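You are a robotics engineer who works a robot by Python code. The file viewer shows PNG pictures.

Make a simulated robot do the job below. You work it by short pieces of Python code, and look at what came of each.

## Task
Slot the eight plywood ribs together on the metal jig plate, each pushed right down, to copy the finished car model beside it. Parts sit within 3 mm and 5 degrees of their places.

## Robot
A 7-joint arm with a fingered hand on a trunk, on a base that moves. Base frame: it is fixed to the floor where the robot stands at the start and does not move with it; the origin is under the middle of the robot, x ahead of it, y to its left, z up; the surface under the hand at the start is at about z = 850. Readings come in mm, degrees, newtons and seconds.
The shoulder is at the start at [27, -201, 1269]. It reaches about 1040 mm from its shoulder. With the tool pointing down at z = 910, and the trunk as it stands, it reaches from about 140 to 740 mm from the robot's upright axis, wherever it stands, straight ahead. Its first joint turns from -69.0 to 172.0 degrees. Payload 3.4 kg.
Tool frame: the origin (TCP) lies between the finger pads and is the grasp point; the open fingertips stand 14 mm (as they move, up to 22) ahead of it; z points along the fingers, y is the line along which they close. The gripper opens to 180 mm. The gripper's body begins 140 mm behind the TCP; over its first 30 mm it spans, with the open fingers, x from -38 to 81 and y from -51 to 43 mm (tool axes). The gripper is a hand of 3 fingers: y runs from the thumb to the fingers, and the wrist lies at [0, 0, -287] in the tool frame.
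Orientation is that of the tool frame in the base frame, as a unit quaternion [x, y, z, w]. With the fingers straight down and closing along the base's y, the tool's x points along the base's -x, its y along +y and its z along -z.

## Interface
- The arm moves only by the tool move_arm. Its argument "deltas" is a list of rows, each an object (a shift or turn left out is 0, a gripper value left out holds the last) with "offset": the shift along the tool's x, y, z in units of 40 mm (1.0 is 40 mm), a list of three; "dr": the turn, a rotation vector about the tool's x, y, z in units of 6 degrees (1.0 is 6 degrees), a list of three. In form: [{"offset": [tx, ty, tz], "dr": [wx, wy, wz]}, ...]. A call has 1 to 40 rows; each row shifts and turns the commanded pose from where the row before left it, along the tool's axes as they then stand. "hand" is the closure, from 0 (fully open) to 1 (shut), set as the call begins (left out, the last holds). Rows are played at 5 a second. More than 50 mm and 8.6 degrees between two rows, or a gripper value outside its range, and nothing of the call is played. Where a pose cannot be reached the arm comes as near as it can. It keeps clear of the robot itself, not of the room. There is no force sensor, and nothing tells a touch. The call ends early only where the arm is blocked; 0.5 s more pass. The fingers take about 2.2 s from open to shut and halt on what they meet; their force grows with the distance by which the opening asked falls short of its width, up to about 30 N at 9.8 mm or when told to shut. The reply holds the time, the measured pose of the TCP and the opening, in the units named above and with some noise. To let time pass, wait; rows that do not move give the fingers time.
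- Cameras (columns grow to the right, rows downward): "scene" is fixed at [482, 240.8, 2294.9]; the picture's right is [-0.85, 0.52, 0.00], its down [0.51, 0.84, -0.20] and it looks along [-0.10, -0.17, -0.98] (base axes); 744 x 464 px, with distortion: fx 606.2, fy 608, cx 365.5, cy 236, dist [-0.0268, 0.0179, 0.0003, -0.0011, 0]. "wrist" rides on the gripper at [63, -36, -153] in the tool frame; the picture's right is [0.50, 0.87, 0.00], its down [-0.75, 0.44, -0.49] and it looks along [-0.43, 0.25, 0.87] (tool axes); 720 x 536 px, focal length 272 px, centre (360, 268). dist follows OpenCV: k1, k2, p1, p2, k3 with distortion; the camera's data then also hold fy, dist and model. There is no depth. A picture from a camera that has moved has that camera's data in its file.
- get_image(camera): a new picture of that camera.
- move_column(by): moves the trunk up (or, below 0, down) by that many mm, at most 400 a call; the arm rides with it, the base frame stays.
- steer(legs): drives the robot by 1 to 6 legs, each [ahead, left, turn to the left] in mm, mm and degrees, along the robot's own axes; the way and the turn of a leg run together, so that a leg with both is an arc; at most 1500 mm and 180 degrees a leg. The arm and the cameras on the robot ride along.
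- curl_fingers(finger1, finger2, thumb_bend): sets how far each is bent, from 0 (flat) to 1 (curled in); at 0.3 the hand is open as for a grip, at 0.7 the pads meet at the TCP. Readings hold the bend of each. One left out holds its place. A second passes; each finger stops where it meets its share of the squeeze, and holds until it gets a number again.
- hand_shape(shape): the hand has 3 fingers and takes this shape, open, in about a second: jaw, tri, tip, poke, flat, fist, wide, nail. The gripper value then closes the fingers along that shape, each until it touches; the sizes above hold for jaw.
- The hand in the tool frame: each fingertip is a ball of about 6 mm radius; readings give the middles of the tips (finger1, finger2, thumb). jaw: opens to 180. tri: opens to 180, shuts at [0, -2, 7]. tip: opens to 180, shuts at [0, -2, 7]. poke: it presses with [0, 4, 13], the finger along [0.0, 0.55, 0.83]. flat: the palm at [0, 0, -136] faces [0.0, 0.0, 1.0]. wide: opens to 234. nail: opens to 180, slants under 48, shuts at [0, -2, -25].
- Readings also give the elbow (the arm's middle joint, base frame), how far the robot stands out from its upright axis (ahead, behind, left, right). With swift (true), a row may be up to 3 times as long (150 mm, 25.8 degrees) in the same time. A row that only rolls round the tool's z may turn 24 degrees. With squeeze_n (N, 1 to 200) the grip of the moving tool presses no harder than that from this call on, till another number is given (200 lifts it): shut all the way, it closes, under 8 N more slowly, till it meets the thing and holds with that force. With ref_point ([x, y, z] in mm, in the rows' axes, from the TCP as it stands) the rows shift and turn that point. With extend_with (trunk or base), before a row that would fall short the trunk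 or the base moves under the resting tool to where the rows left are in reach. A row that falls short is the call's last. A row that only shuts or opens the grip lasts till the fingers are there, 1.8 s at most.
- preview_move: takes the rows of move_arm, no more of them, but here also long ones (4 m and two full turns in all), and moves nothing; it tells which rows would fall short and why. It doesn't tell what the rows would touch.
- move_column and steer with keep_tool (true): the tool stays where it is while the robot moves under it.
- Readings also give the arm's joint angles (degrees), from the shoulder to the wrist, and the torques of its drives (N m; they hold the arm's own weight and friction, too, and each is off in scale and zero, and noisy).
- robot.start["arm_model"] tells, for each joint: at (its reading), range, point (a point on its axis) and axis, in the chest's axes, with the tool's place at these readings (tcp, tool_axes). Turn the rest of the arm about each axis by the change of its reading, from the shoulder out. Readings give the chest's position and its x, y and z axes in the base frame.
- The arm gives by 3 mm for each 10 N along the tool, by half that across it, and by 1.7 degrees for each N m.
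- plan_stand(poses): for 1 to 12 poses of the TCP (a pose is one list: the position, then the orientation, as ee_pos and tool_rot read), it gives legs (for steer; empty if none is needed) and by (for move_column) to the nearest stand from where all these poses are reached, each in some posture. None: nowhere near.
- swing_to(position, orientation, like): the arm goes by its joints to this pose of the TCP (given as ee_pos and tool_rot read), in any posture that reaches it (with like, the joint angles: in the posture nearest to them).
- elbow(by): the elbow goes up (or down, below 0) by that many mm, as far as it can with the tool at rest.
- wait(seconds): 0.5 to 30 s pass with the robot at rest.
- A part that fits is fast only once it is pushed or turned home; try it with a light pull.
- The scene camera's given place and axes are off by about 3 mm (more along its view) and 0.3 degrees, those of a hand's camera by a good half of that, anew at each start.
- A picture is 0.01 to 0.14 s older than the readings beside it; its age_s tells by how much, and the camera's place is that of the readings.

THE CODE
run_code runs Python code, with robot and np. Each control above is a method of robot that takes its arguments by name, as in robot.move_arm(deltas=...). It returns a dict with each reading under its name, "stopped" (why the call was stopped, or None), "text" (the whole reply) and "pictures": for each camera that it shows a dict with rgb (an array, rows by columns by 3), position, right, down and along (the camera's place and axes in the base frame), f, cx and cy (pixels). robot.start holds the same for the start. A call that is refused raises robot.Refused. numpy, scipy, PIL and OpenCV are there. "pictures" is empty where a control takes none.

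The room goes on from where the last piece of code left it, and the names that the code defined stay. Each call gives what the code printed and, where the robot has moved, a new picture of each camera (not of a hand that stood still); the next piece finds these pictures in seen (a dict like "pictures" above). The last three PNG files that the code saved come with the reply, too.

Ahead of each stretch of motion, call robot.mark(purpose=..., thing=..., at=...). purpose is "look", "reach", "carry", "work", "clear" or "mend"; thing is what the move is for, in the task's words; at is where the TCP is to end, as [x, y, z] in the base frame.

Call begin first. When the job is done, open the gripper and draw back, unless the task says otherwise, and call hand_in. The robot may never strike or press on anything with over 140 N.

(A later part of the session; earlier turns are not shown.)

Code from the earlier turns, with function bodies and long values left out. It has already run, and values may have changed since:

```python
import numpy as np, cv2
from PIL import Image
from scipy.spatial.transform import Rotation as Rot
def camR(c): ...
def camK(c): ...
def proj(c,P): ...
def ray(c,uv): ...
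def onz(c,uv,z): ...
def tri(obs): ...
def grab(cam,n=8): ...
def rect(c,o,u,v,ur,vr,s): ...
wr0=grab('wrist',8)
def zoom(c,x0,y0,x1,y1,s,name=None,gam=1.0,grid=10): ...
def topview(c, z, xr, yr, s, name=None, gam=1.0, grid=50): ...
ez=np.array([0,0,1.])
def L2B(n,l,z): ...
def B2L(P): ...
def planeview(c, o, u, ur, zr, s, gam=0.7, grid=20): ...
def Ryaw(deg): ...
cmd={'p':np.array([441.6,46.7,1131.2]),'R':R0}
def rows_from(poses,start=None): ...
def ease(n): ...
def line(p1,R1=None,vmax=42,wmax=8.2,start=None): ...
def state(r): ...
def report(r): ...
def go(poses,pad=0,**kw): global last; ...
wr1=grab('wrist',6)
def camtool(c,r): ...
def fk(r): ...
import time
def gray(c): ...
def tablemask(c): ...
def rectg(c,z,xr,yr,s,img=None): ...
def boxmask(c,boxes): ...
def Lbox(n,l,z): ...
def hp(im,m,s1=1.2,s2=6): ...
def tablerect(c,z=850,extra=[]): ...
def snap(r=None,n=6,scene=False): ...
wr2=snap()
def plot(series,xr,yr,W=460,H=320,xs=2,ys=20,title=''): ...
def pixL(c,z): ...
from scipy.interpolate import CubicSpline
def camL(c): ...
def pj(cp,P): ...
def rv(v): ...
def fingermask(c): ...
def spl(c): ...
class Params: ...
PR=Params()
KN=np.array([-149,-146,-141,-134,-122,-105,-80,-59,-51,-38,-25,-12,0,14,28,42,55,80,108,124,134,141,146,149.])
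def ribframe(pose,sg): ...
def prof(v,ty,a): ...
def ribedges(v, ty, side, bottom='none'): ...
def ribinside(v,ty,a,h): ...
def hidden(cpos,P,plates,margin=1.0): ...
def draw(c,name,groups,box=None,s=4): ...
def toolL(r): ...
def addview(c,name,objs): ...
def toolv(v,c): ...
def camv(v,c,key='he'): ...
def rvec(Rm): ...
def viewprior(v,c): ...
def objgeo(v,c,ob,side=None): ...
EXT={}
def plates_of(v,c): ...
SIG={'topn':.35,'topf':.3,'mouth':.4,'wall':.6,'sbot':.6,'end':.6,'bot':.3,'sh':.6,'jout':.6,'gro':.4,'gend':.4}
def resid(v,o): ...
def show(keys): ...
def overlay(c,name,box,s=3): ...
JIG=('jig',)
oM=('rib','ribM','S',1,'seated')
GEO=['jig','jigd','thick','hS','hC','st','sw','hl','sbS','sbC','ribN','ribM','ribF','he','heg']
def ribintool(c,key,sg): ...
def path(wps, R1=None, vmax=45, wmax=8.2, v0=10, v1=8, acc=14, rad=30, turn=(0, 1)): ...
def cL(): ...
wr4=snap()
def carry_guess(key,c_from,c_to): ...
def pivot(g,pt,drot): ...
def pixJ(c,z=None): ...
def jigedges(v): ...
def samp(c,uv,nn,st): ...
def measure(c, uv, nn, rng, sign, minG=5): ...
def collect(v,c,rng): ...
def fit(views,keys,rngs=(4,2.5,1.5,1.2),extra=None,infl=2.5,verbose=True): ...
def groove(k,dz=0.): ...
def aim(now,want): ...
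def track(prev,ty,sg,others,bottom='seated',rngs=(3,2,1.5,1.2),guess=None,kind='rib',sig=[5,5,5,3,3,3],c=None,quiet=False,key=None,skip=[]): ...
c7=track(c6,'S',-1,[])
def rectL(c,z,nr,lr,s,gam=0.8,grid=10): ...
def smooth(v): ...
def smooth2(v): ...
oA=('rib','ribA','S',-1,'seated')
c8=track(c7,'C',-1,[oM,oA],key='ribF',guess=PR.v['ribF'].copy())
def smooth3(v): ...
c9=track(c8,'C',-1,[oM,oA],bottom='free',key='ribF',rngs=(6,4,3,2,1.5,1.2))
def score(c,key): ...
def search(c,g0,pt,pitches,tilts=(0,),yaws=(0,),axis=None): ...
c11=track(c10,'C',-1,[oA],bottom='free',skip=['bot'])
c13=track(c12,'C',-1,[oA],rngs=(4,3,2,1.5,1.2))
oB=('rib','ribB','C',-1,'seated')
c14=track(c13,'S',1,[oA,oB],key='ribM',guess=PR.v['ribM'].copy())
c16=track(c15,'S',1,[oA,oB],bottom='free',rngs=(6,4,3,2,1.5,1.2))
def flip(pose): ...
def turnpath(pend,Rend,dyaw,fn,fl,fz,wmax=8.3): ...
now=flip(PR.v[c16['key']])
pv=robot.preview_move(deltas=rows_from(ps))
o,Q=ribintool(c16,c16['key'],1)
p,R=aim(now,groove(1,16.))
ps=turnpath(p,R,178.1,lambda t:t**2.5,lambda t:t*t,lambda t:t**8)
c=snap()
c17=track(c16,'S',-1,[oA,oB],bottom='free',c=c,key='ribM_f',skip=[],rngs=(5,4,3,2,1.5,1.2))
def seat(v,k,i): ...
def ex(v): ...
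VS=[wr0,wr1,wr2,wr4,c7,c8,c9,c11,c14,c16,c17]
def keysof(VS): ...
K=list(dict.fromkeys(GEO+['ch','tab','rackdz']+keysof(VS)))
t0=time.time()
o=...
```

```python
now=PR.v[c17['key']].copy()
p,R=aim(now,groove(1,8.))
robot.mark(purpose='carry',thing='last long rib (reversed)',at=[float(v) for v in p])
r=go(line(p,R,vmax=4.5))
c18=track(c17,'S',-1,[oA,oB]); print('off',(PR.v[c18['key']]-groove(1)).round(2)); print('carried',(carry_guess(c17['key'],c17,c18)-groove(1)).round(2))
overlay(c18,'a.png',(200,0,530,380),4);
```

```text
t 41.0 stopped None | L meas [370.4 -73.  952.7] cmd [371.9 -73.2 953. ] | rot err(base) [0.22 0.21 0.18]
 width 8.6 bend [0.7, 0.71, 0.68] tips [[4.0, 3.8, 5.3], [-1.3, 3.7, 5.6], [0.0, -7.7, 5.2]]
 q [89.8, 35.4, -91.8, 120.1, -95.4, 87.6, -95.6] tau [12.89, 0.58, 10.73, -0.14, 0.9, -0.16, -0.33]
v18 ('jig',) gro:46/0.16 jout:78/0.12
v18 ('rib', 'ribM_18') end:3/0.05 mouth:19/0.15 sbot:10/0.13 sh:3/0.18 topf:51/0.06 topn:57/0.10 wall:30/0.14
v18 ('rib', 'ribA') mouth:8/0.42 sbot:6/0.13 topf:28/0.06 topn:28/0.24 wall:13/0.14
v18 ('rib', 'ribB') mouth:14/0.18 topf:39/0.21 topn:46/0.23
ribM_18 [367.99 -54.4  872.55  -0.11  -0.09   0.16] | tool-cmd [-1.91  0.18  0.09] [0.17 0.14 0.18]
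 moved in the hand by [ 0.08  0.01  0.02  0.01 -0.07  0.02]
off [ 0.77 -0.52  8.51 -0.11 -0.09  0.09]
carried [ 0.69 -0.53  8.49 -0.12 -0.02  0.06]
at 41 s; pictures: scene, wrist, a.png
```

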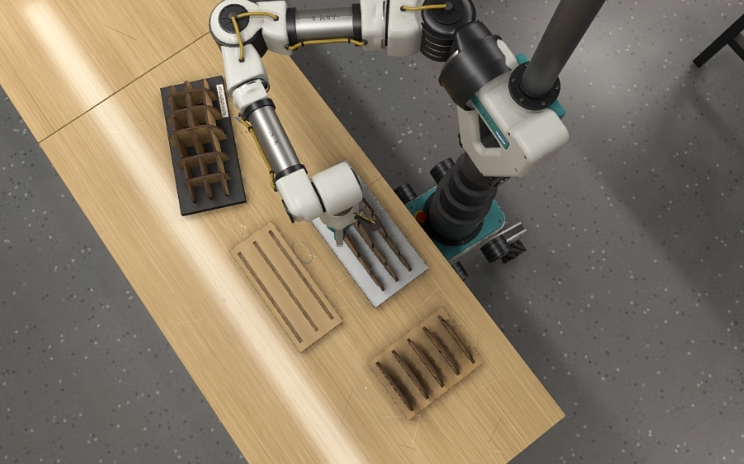

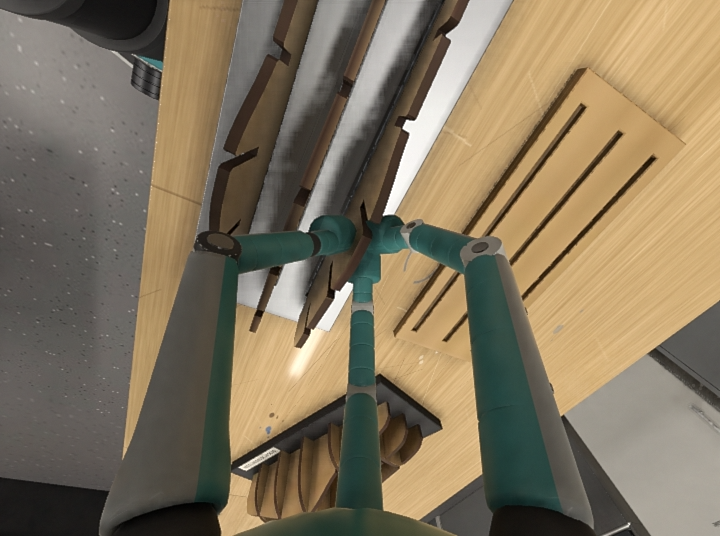

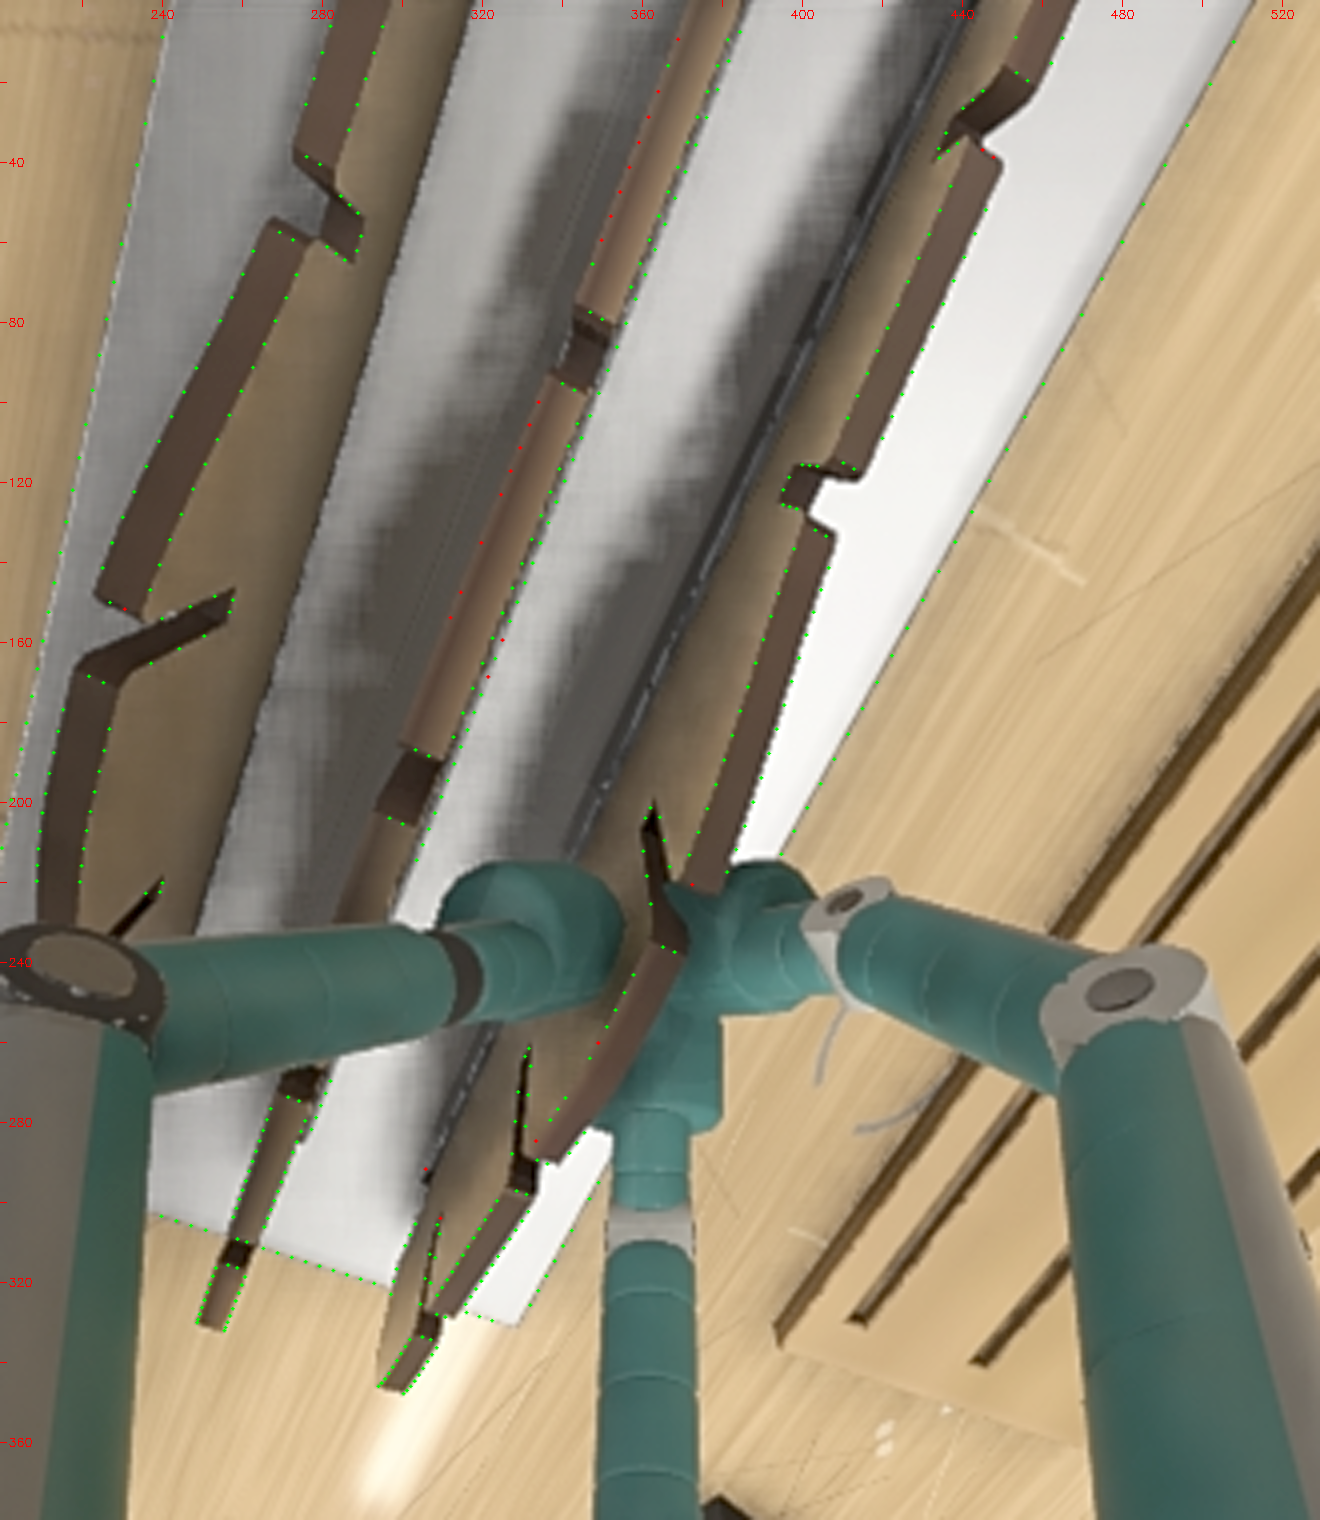

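```python
now=PR.v[c18['key']].copy(); now[3:5]=0; now[5]=PR.v['jig'][3]
p1,R1=aim(now,groove(1,6.5)); p2,R2=aim(now,groove(1,-4.0))
robot.mark(purpose='work',thing='last long rib (reversed)',at=[float(v) for v in p2])
r=go([(p1,R1)]+line(p2,R2,vmax=3,start=(p1,R1)))
c19=track(c18,'S',-1,[oA,oB],rngs=(4,3,2,1.5,1.2)); print('off',(PR.v[c19['key']]-groove(1)).round(2))
```

```text
t 42.6 stopped None | L meas [370.  -72.8 945.7] cmd [371.1 -72.6 940.4] | rot err(base) [0.22 0.05 0.18]
 width 9.0 bend [0.7, 0.71, 0.68] tips [[4.0, 3.8, 5.3], [-1.9, 4.6, 6.2], [0.0, -7.7, 5.2]]
 q [89.0, 35.1, -92.3, 119.9, -96.3, 87.1, -95.4] tau [10.27, -1.52, 7.55, -0.28, 0.53, -1.29, -0.27]
v19 ('jig',) gro:45/0.12 jout:73/0.08
v19 ('rib', 'ribM_19') end:3/0.18 mouth:18/0.11 sbot:10/0.12 sh:3/0.13 topf:50/0.04 topn:53/0.10 wall:30/0.09
v19 ('rib', 'ribA') mouth:7/0.23 sbot:6/0.06 topf:25/0.07 topn:25/0.20 wall:12/0.12
v19 ('rib', 'ribB') mouth:15/0.07 topf:43/0.77 topn:44/0.24
ribM_19 [367.5  -52.59 866.26   0.98   0.16   0.09] | tool-cmd [-1.66  0.32  5.17] [0.28 0.04 0.17]
 moved in the hand by [-0.11  1.    1.11  0.99  0.34 -0.06]
off [0.28 1.29 2.22 0.98 0.16 0.01]
at 43 s; pictures: scene, wrist
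```

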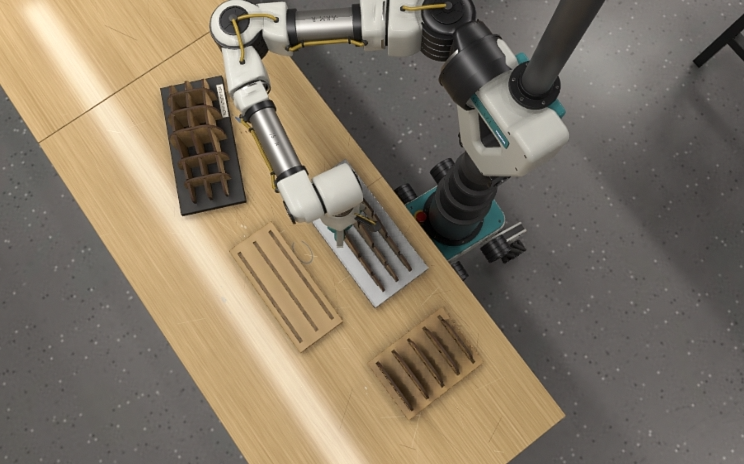

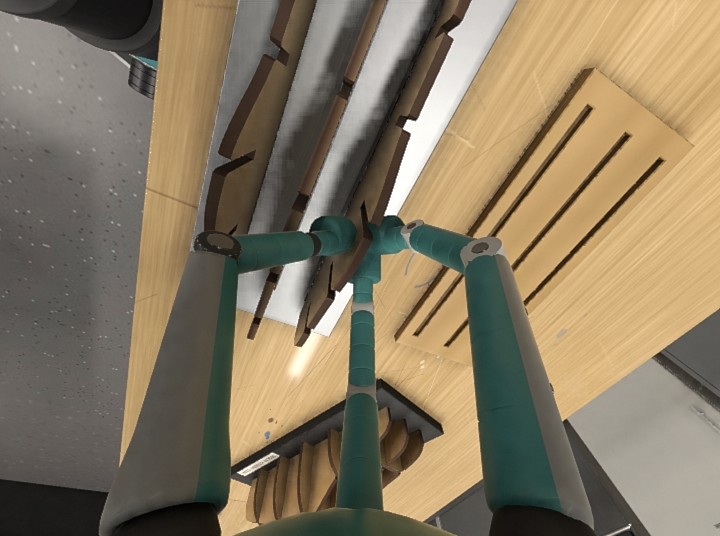

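```python
PR.add('ribBt',PR.v['ribB'],[2,2,2,1,3,1]); c19['objs']=c19['objs'][:3]+[('rib','ribBt','C',-1,'seated')]
fit([c19],[c19['name'],c19['key'],'ribBt'],(1.5,1.2),verbose=False); print((PR.v['ribBt']-groove(0)).round(2),(PR.v[c19['key']]-groove(1)).round(2))
p0=cL()
ps=[(L2B(*(p0+d)),cmd['R']) for d in ([0,-0.3,4.5],[0,-1.5,5.5],[0,-1.7,3.5],[0,-1.7,1.5],[0,-1.5,0])]
robot.mark(purpose='work',thing='last long rib (reversed)',at=[float(v) for v in ps[-1][0]])
r=go(ps)
c20=track(c19,'S',-1,[oA,oB],rngs=(4,3,2,1.5,1.2)); print('off',(PR.v[c20['key']]-groove(1)).round(2))
```

```text
[-0.11  0.42  0.03  0.11  0.12 -0.06] [0.23 1.22 2.08 0.98 0.12 0.01]
t 43.9 stopped None | L meas [370.8 -73.4 943.6] cmd [371.1 -74.1 940.4] | rot err(base) [0.22 0.21 0.18]
 width 8.9 bend [0.7, 0.71, 0.68] tips [[4.0, 3.8, 5.3], [-1.9, 4.6, 6.2], [0.0, -7.7, 5.2]]
 q [88.9, 35.4, -92.3, 120.0, -96.5, 87.0, -95.6] tau [11.4, -0.08, 8.22, -0.51, 0.41, 0.02, -0.31]
v20 ('jig',) gro:45/0.18 jout:73/0.05
v20 ('rib', 'ribM_20') end:3/0.14 mouth:19/0.16 sbot:10/0.13 sh:3/0.11 topf:50/0.05 topn:51/0.09 wall:30/0.08
v20 ('rib', 'ribA') mouth:6/0.10 sbot:5/0.04 topf:25/0.09 topn:25/0.17 wall:12/0.07
v20 ('rib', 'ribB') mouth:16/0.11 topf:41/0.46 topn:47/0.24
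ribM_20 [367.3  -54.04 863.95   0.15   0.37   0.19] | tool-cmd [-1.5   1.12  3.45] [0.32 0.06 0.21]
 moved in the hand by [-0.33 -0.8  -0.6  -0.88  0.19  0.06]
off [ 0.08 -0.16 -0.09  0.15  0.37  0.11]
at 44 s; pictures: scene, wrist
```

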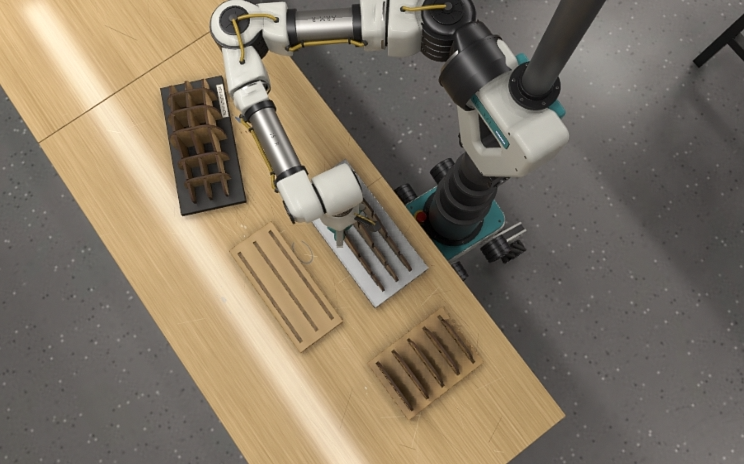

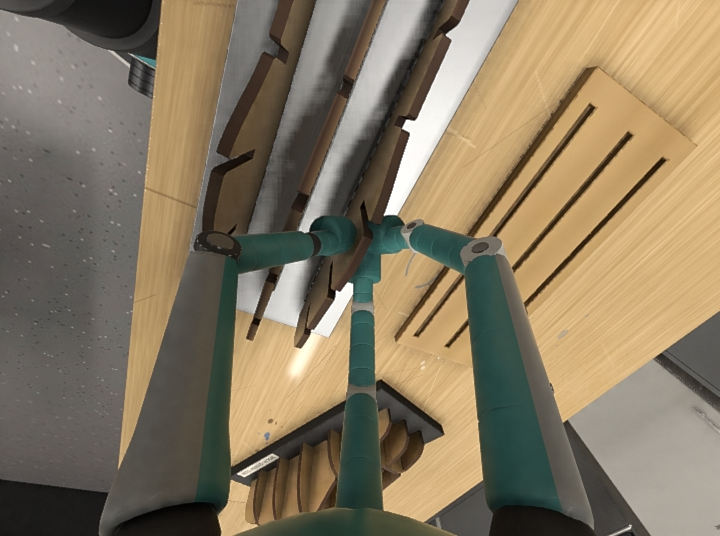

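```python
PR.add('ribD',PR.v[c20['key']],[3,3,3,1,3,1]); oD=('rib','ribD','S',-1,'seated')
def zoomP(c,pts,pad,s,gam=0.7):
    uv=pj(camv(PR.v,c),pts); x0,y0=np.maximum(uv.min(0)-pad,0).astype(int); x1,y1=np.minimum(uv.max(0)+pad,[720,536]).astype(int)
    return zoom(c,x0,y0,x1,y1,s,None,gam)
bx=np.array([[n,l,z] for n in (275,500) for l in (205,360) for z in (850,955)],float)
def tile(ims,cols):
    H=max(i.shape[0] for i in ims); W=max(i.shape[1] for i in ims); ims=[np.pad(i,((0,H-i.shape[0]),(0,W-i.shape[1]),(0,0))) for i in ims]
    while len(ims)%cols: ims.append(np.zeros_like(ims[0]))
    return np.vstack([np.hstack(ims[i:i+cols]) for i in range(0,len(ims),cols)])
Image.fromarray(tile([zoomP(c,bx,0,4) for c in (c8,c9,c14,c16)],2)).save('a.png')
Image.fromarray(tile([zoomP(c,bx,0,3) for c in (wr2,wr4,c7,c13)],2)).save('b.png')
sc5=grab('scene',8); topview(sc5,859.5,(230,500),(210,420),4,'c.png',0.7,grid=20);
```

```text
at 44 s; pictures: a.png, b.png, c.png
```

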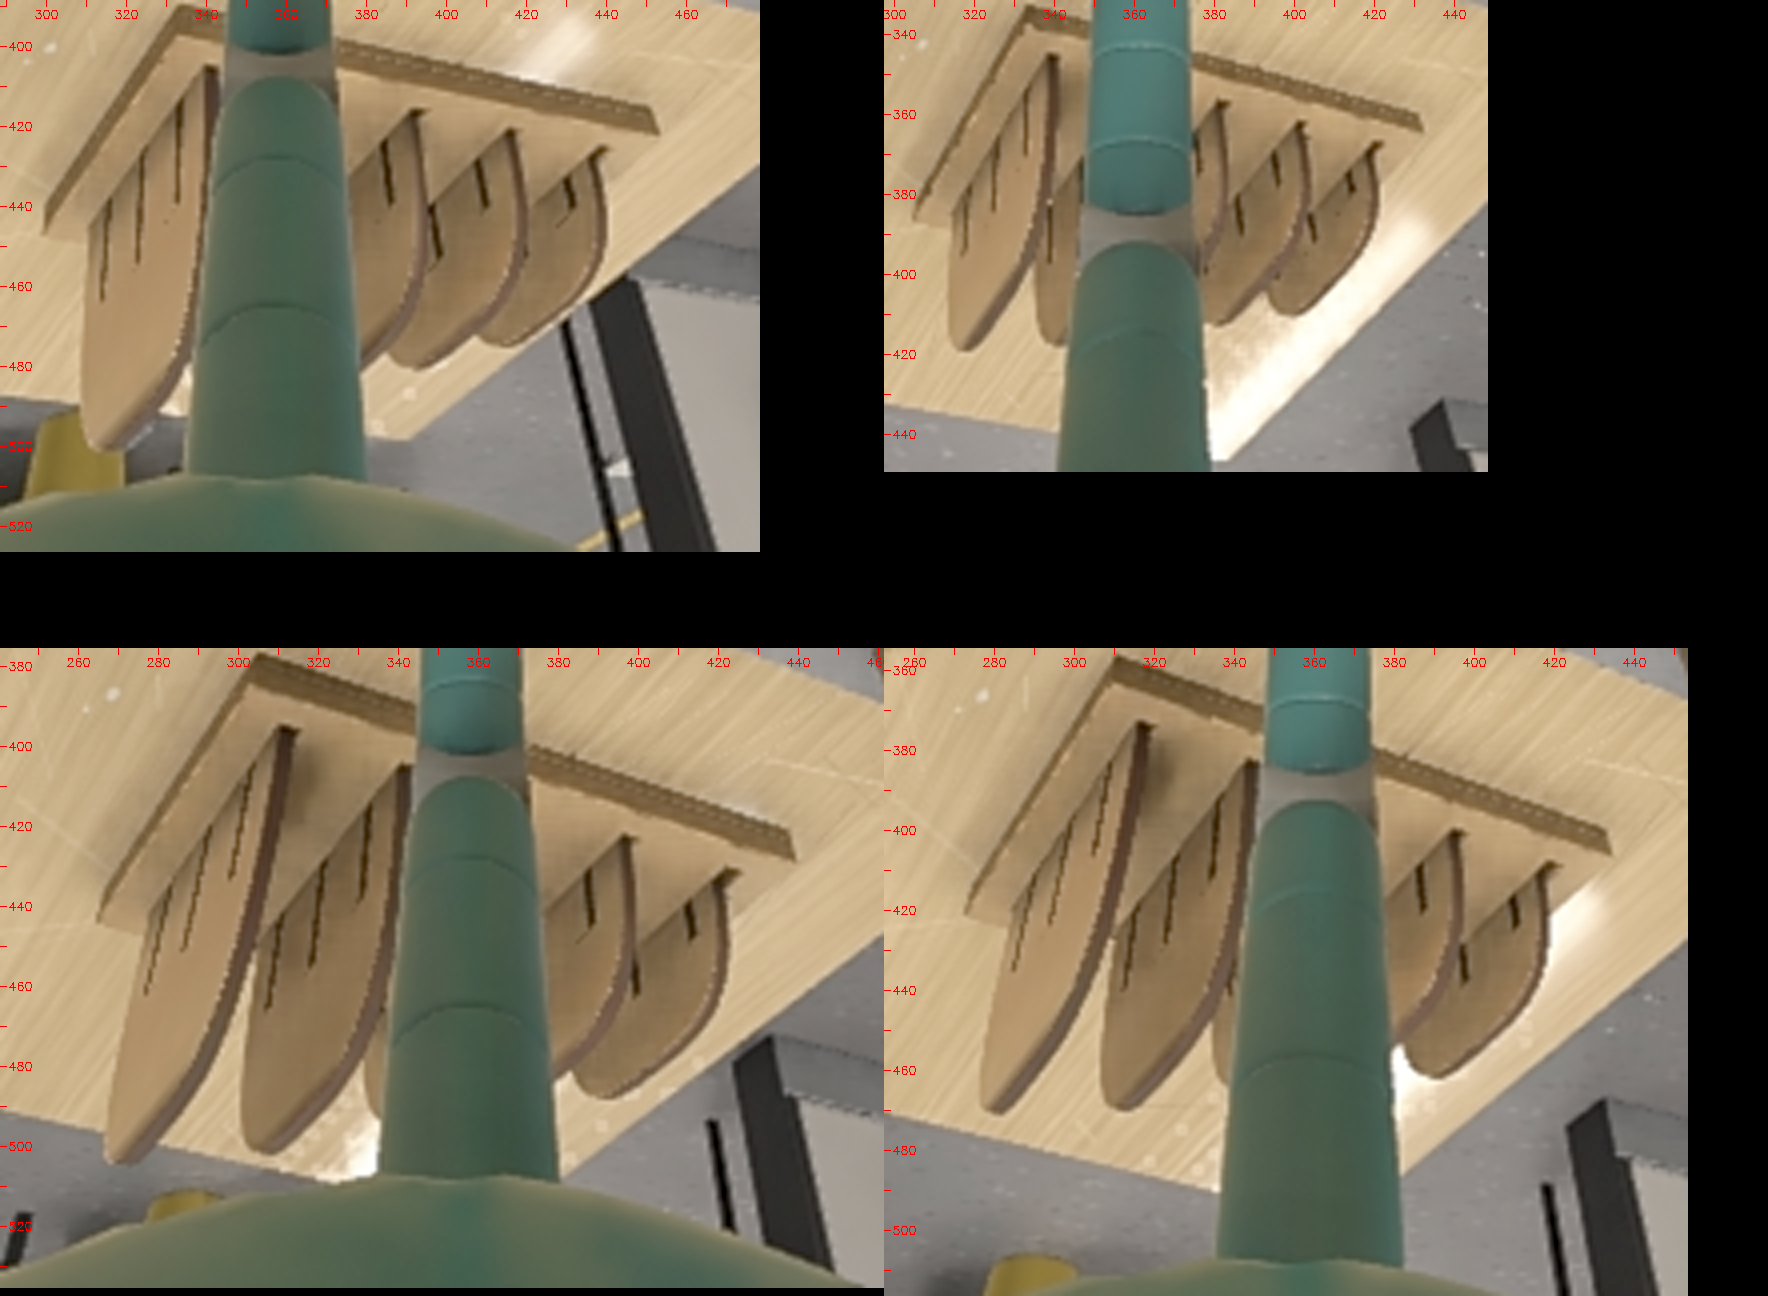

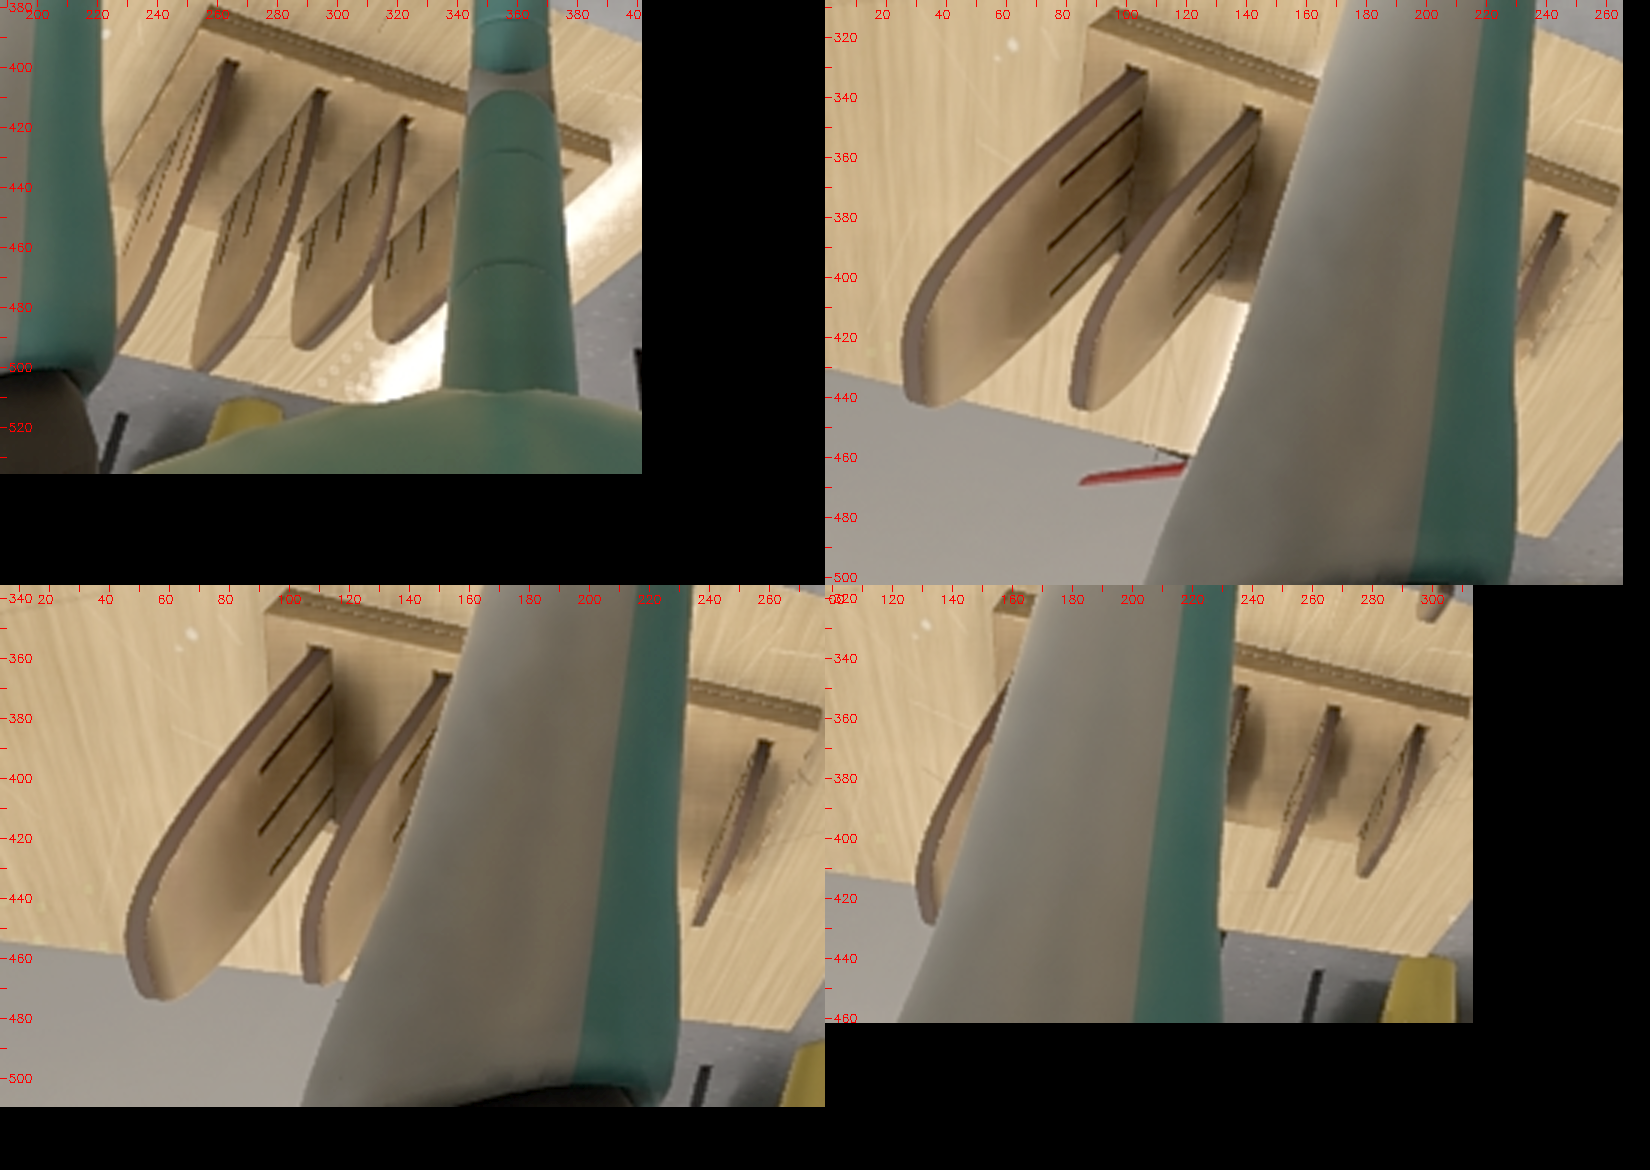

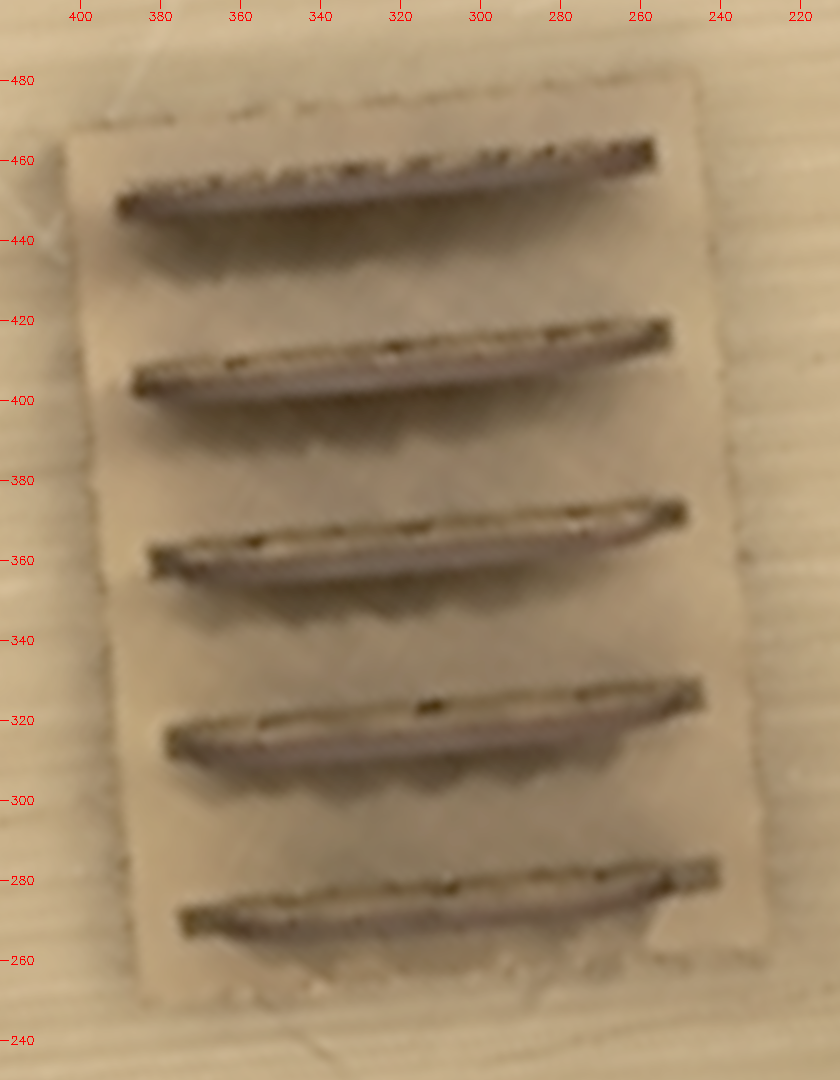

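```python
def planeL(c,o,u,ur,zr,s,gam=0.7):
    cp=camv(PR.v,c); U,Z=np.meshgrid(np.arange(ur[0],ur[1],1/s),np.arange(zr[1],zr[0],-1/s))
    P=(np.array(o,float)+U[...,None]*np.array(u,float)+Z[...,None]*ez).reshape(-1,3); uv=pj(cp,P); uv[(P-cp[0])@cp[1][2]<10]=-99; uv=uv.reshape(U.shape+(2,)).astype(np.float32)
    im=cv2.remap(c['rgb'],uv[...,0],uv[...,1],cv2.INTER_CUBIC); im=(255*(im/255.)**gam).astype(np.uint8).copy()
    for a in np.arange(np.ceil(ur[0]/20)*20,ur[1],20):
        X=int(round((a-ur[0])*s)); cv2.line(im,(X,0),(X,6),(255,0,0)); cv2.putText(im,'%d'%a,(X-10,17),0,0.35,(255,0,0))
    for z in np.arange(np.ceil(zr[0]/20)*20,zr[1],20):
        Y=int(round((zr[1]-z)*s)); cv2.line(im,(0,Y),(6,Y),(255,0,0)); cv2.putText(im,'%d'%z,(8,Y+4),0,0.35,(255,0,0))
    return im
ims=[]
for n0,cs in ((477.5,(c8,c9,c7)),(432.5,(c14,c16,c7)),(387.5,(wr2,c8,wr1)),(342.5,(c8,c9,c16)),(297.5,(c8,c9,c16))):
    for c in cs:
        sd=np.sign(camv(PR.v,c)[0][0]-n0); ims.append(planeL(c,[n0+3*sd,284.5,854],[0,1,0],(-85,85),(-5,110),2.6))
Image.fromarray(tile(ims,3)).save('a.png')
```

```text
at 44 s; pictures: a.png
```

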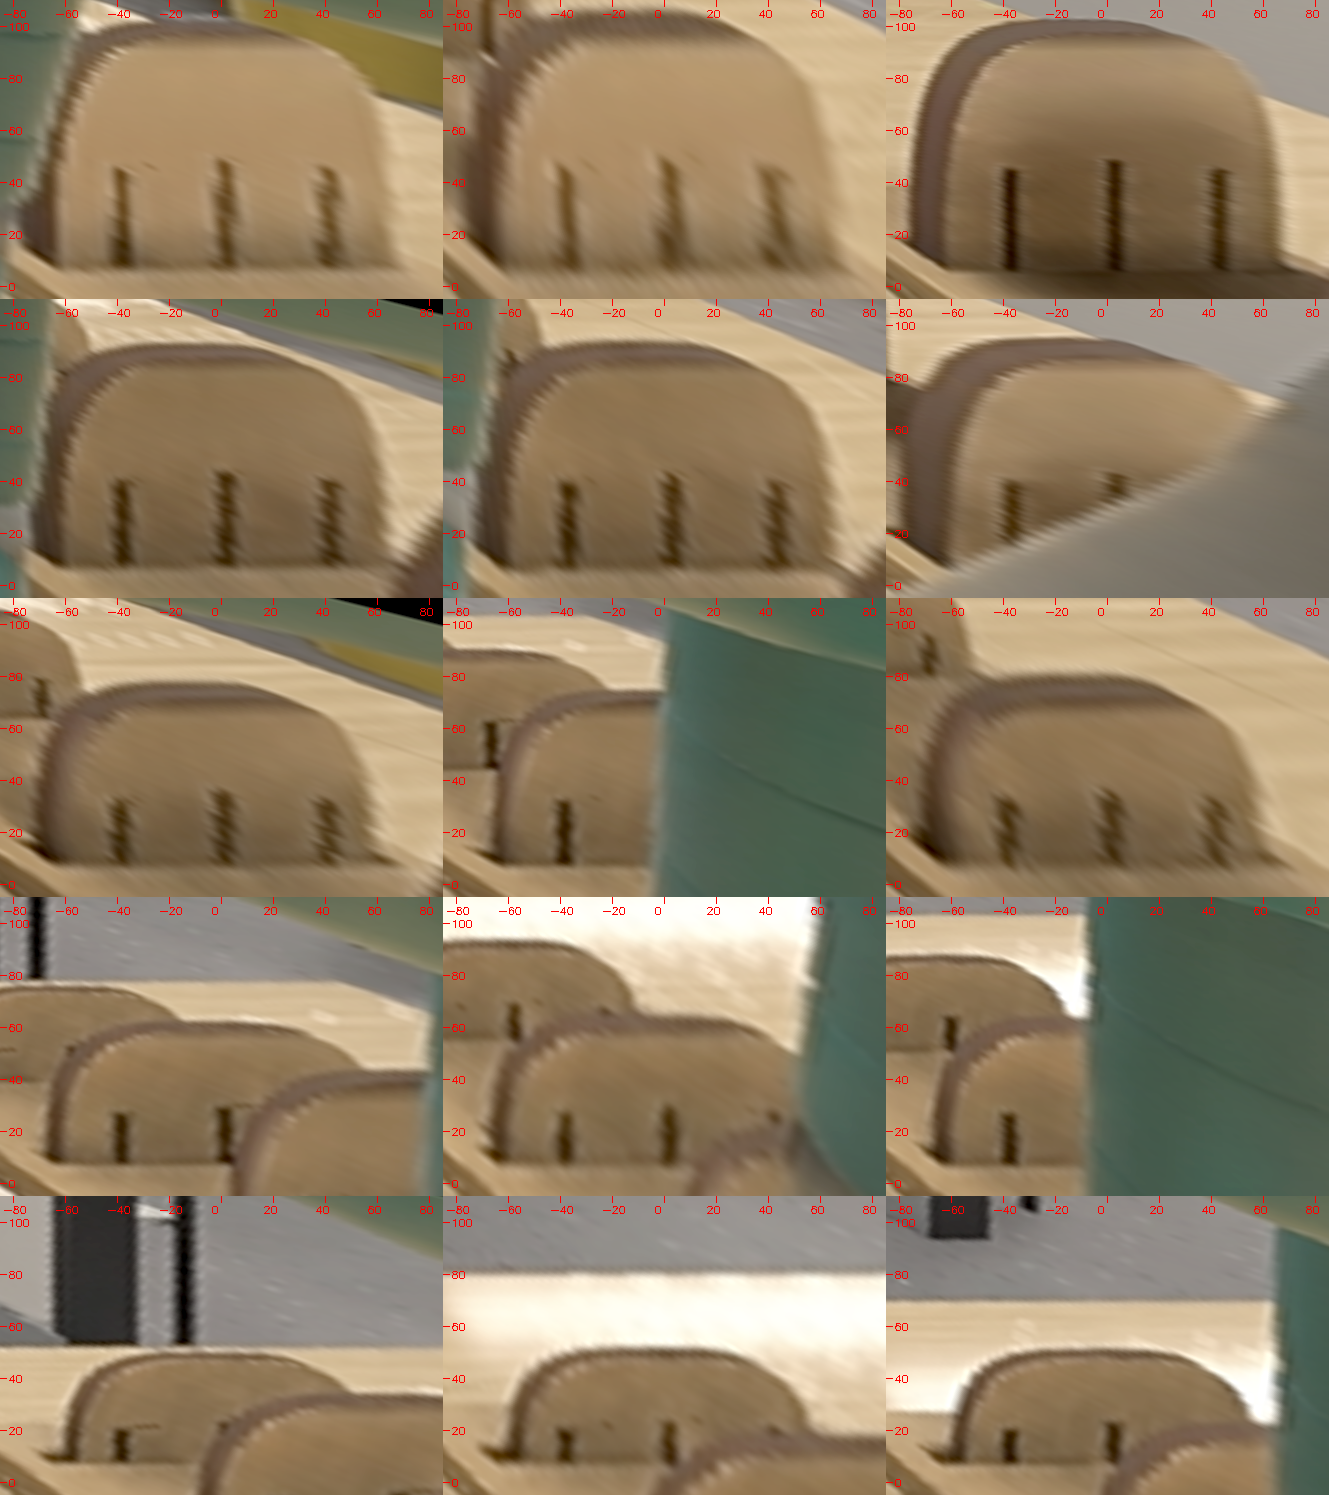

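```python
PHI=np.radians(np.r_[np.linspace(8,82,20),np.linspace(86,94,3),np.linspace(98,172,20)])
def xshape(v,k):
    W,H=v['x%d'%k]; return W,H,v['xp'][0]
def xlocal(v,k,side,bottom):
    W,H,p=xshape(v,k); t=v['thick'][0]/2; P=[];T=[];tag=[]
    def add(q,tn,g): q=np.atleast_2d(q); P.append(q); T.append(np.broadcast_to(tn,q.shape)); tag.extend([g]*len(q))
    cx,sx=np.cos(PHI),np.sin(PHI); rr=(abs(cx)**p+sx**p)**(-1/p); a,h=W*rr*cx,H*rr*sx
    na,nh=np.sign(a)*abs(a/W)**(p-1)/W,(h/H)**(p-1)/H; ln=np.hypot(na,nh); tn=np.c_[nh/ln,0*a,-na/ln]
    for s_ in (1,-1): add(np.c_[a,np.full(len(a),s_*side*t),h],tn,'topn' if s_>0 else 'topf')
    for a0 in (-40,0,40):
        hs=0.5*H*(1-abs(a0/W)**p)**(1/p)+v['xs'][0]
        for s_ in (1,-1): add([[a0+s_*v['sw'][0],side*t,9+(hs-11)*f] for f in (0.1,0.5,0.9)],[0,0,1],'wall')
        add([[a0+d,side*t,hs] for d in (-1,1)],[1,0,0],'sbot')
    if bottom=='free':
        a=np.r_[np.arange(-32,-7,3.),np.arange(8,33,3.),-47,-50,-53,47,50,53]; add(np.c_[a,np.full(len(a),side*t),0*a],[1,0,0],'bot')
    return np.vstack(P),np.vstack(T),np.array(tag)
def xframe(pose,yaw): return pose[:3], rv(pose[3:])@rv([0,0,yaw])
def xgeo(v,c,ob,side):
    o,Rm=xframe(v[ob[1]],ob[3])
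    if side is None: side=np.sign(((camv(v,c)[0]-o)@Rm)[1])
    P,T,tag=xlocal(v,ob[2],side,ob[4]); return P@Rm.T+o,T@Rm.T,tag,side
def xplate(v,ob):
    o,Rm=xframe(v[ob[1]],ob[3]); W,H,p=xshape(v,ob[2])
    return (o,Rm,(lambda a,h:(h>0)&(abs(a/W)**p+abs(h/H)**p<1)),3.)
EXT['xrib']=(xgeo,xplate,lambda ob:{ob[1],'x%d'%ob[2],'xp','xs','thick','sw'})
PR.add('xp',[3.6],[0.6]); PR.add('xs',[0.],[1.])
XN={1:297.5,2:342.5,5:387.5,4:432.5,3:477.5}; XS={1:(57,47.5),2:(61,60),3:(65,98),4:(64,88),5:(61,72)}
for k in XN: PR.add('x%d'%k,XS[k],[3,3]); PR.add('xr%d'%k,[XN[k],287,854,0,0,0],[3,3,2,.05,.3,.3])
oX={k:('xrib','xr%d'%k,k,90,'rack') for k in XN}
def collect(v,c,rng):
    cp=camv(v,c); fm=fingermask(c); pls=plates_of(v,c); out=[]
    for ob in c['objs']:
        P,T,tag,side=objgeo(v,c,ob); dep=(P-cp[0])@cp[1][2]
        uv=pj(cp,P); d=pj(cp,P+0.5*T)-uv; ln=np.linalg.norm(d,axis=1); d/=ln[:,None]; nn=np.c_[-d[:,1],d[:,0]]
        ok=(dep>30)&(uv[:,0]>4)&(uv[:,0]<715)&(uv[:,1]>4)&(uv[:,1]<531)
        if not ok.any(): continue
        ii=np.clip(np.round(np.nan_to_num(uv)).astype(int),0,[719,535]); ok&=~fm[ii[:,1],ii[:,0]]
        ok&=~hidden(cp[0],P,[p for o_,p in pls if o_ is not ob],2.5 if ob[0]=='jig' else 1.5)
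        sign=np.zeros(len(P))
        if ob[0]=='jig':
            outw=np.cross(T,[0,0,1.]); s_=np.sign(((pj(cp,P+0.5*outw)-uv)*nn).sum(1)); sign=np.where(tag!='jout',s_,2*s_)
            facing=((cp[0]-P)*outw).sum(1)
            ok&=~((tag=='jout')&(facing>-3)); ok&=~(np.isin(tag,['gin','gein'])&(facing>-10))
        else:
            pl=[p for o_,p in pls if o_ is ob][0]; bdir=pl[1][:,1]*side; s_=np.sign(((pj(cp,P+0.5*bdir)-uv)*nn).sum(1))
            view=(cp[0]-P)/np.linalg.norm(cp[0]-P,axis=1)[:,None]; ang=abs(view@pl[1][:,1])
            ok&=~(np.isin(tag,['wall','sbot','end','bot','sh'])&(ang<0.07))
            if ob[0]=='rib':
                ok&=~(np.isin(tag,['mouth','topf'])&hidden(cp[0],P+pl[1][:,2]*1.5,[pl],-0.2))
                if rng>1.6: sign=np.where(tag=='topf',-s_,np.where(tag=='topn',s_,0))
            else:
                fc=(np.cross(T,pl[1][:,1])*view).sum(1)
                ok&=~((tag=='topf')&(fc<0.12))&~((tag=='topn')&(fc<0.12)&((fc>-0.03)|(ang<0.07)))
                if rng>1.6: sign=np.where(tag=='topf',-s_,np.where((tag=='topn')&(fc>0),s_,0))
                if ob[4]=='rack': ok&=P[:,2]>862
        ok&=~np.isin(tag,c.get('skip',[]))
        idx=np.where(ok)[0]
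        if len(idx)==0: continue
        m,good,G=measure(c,uv[idx],nn[idx],rng,sign[idx])
        if ob[0]=='jig':
            V=samp(c,m,nn[idx]*np.sign(sign[idx])[:,None],np.array([-1.2,-.8,.8,1.1,1.5,3.5,4.5])).mean(-1)
            base=V[:,5:].mean(1); bump=(V[:,2:5].max(1)-base)/np.maximum(base-V[:,:2].min(1),5); tg=tag[idx]
            good&=~(np.isin(tg,['gro','gend'])&((bump>0.17)|(G<14)))&~(np.isin(tg,['gin','gein'])&(bump<0.28))
        idx=idx[good]
        if len(idx): out.append(dict(c=c,ob=ob,side=side,idx=idx,m=m[good],nn=nn[idx],tag=tag[idx],w=np.array([1/SIG[t] for t in tag[idx]])*np.minimum(1,G[good]/12)))
    return out
VX=[wr0,wr1,wr2,wr4,c7,c8,c9,c11,c14,c16]
for c in VX: c['objs']=[o for o in c['objs'] if o[0]!='xrib']+list(oX.values())
def exx(v): return np.r_[[(v['xr%d'%k][2]-v['jig'][2]+10)/0.7 for k in XN],[(v['xr%d'%k][2]-v['xr3'][2])/0.1 for k in XN]]
KX=['xp','xs']+['x%d'%k for k in XN]+['xr%d'%k for k in XN]
fit(VX,KX,(3,2,1.5),extra=exx,verbose=False)
t0=time.time(); fit(VX+[c17],list(dict.fromkeys(GEO+['ch','tab','rackdz']+keysof(VX+[c17])+KX)),(1.5,1.2),extra=lambda v:np.r_[ex(v),exx(v)],verbose=False); print(time.time()-t0)
show(KX+['jig','he','ribA','ribB'])
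for ty in 'SC': print(ty,CubicSpline(KN,PR.v['h'+ty])(PR.v['st']).round(1),PR.v['sb'+ty].round(1))
Image.fromarray(tile([overlay(c,None,b,4) for c,b in ((c14,(250,370,450,520)),(c7,(30,340,230,490)),(wr0,(440,110,640,310)),(c11,(120,300,320,450)))],2)).save('a.png')
```

```text
11.766361236572266
xp [3.35] +- [0.04]
xs [0.16] +- [0.36]
x1 [55.49, 46.54] +- [0.39, 0.44]
x2 [61.69, 58.68] +- [0.51, 0.47]
x5 [59.21, 71.03] +- [0.68, 0.56]
x4 [62.91, 86.81] +- [0.51, 0.41]
x3 [64.99, 96.92] +- [0.35, 0.4]
xr1 [296.72, 286.73, 853.99, 0.0, 0.02, -0.13] +- [0.52, 0.56, 0.66, 0.05, 0.26, 0.16]
xr2 [342.08, 286.42, 854.0, -0.0, -0.07, -0.11] +- [0.57, 0.7, 0.66, 0.05, 0.26, 0.2]
xr5 [387.31, 286.04, 854.0, 0.0, -0.11, 0.11] +- [0.56, 0.82, 0.66, 0.05, 0.25, 0.22]
xr4 [432.24, 286.73, 854.0, -0.0, -0.05, 0.02] +- [0.5, 0.57, 0.66, 0.05, 0.16, 0.12]
xr3 [477.04, 286.88, 854.0, 0.0, 0.21, -0.01] +- [0.48, 0.53, 0.66, 0.05, 0.11, 0.1]
jig [327.24, -53.91, 864.05, 0.09] +- [0.26, 0.3, 0.66, 0.07]
he [0.36, 0.29, 0.91, 0.04, 0.08, 0.06] +- [0.31, 0.33, 0.69, 0.05, 0.05, 0.08]
ribA [287.2, -54.23, 864.02, 0.0, -0.08, 0.1] +- [0.31, 0.36, 0.67, 0.05, 0.15, 0.09]
ribB [327.43, -53.62, 864.01, 0.0, 0.12, -0.05] +- [0.32, 0.35, 0.67, 0.05, 0.19, 0.09]
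S [43.1 55.6 91.8 82.1 66. ] [21.9 28.  46.2 41.  33. ]
C [47.7 59.9 98.  88.1 72.1] [25.4 31.3 49.3 44.3 36.2]
at 44 s; pictures: a.png
```

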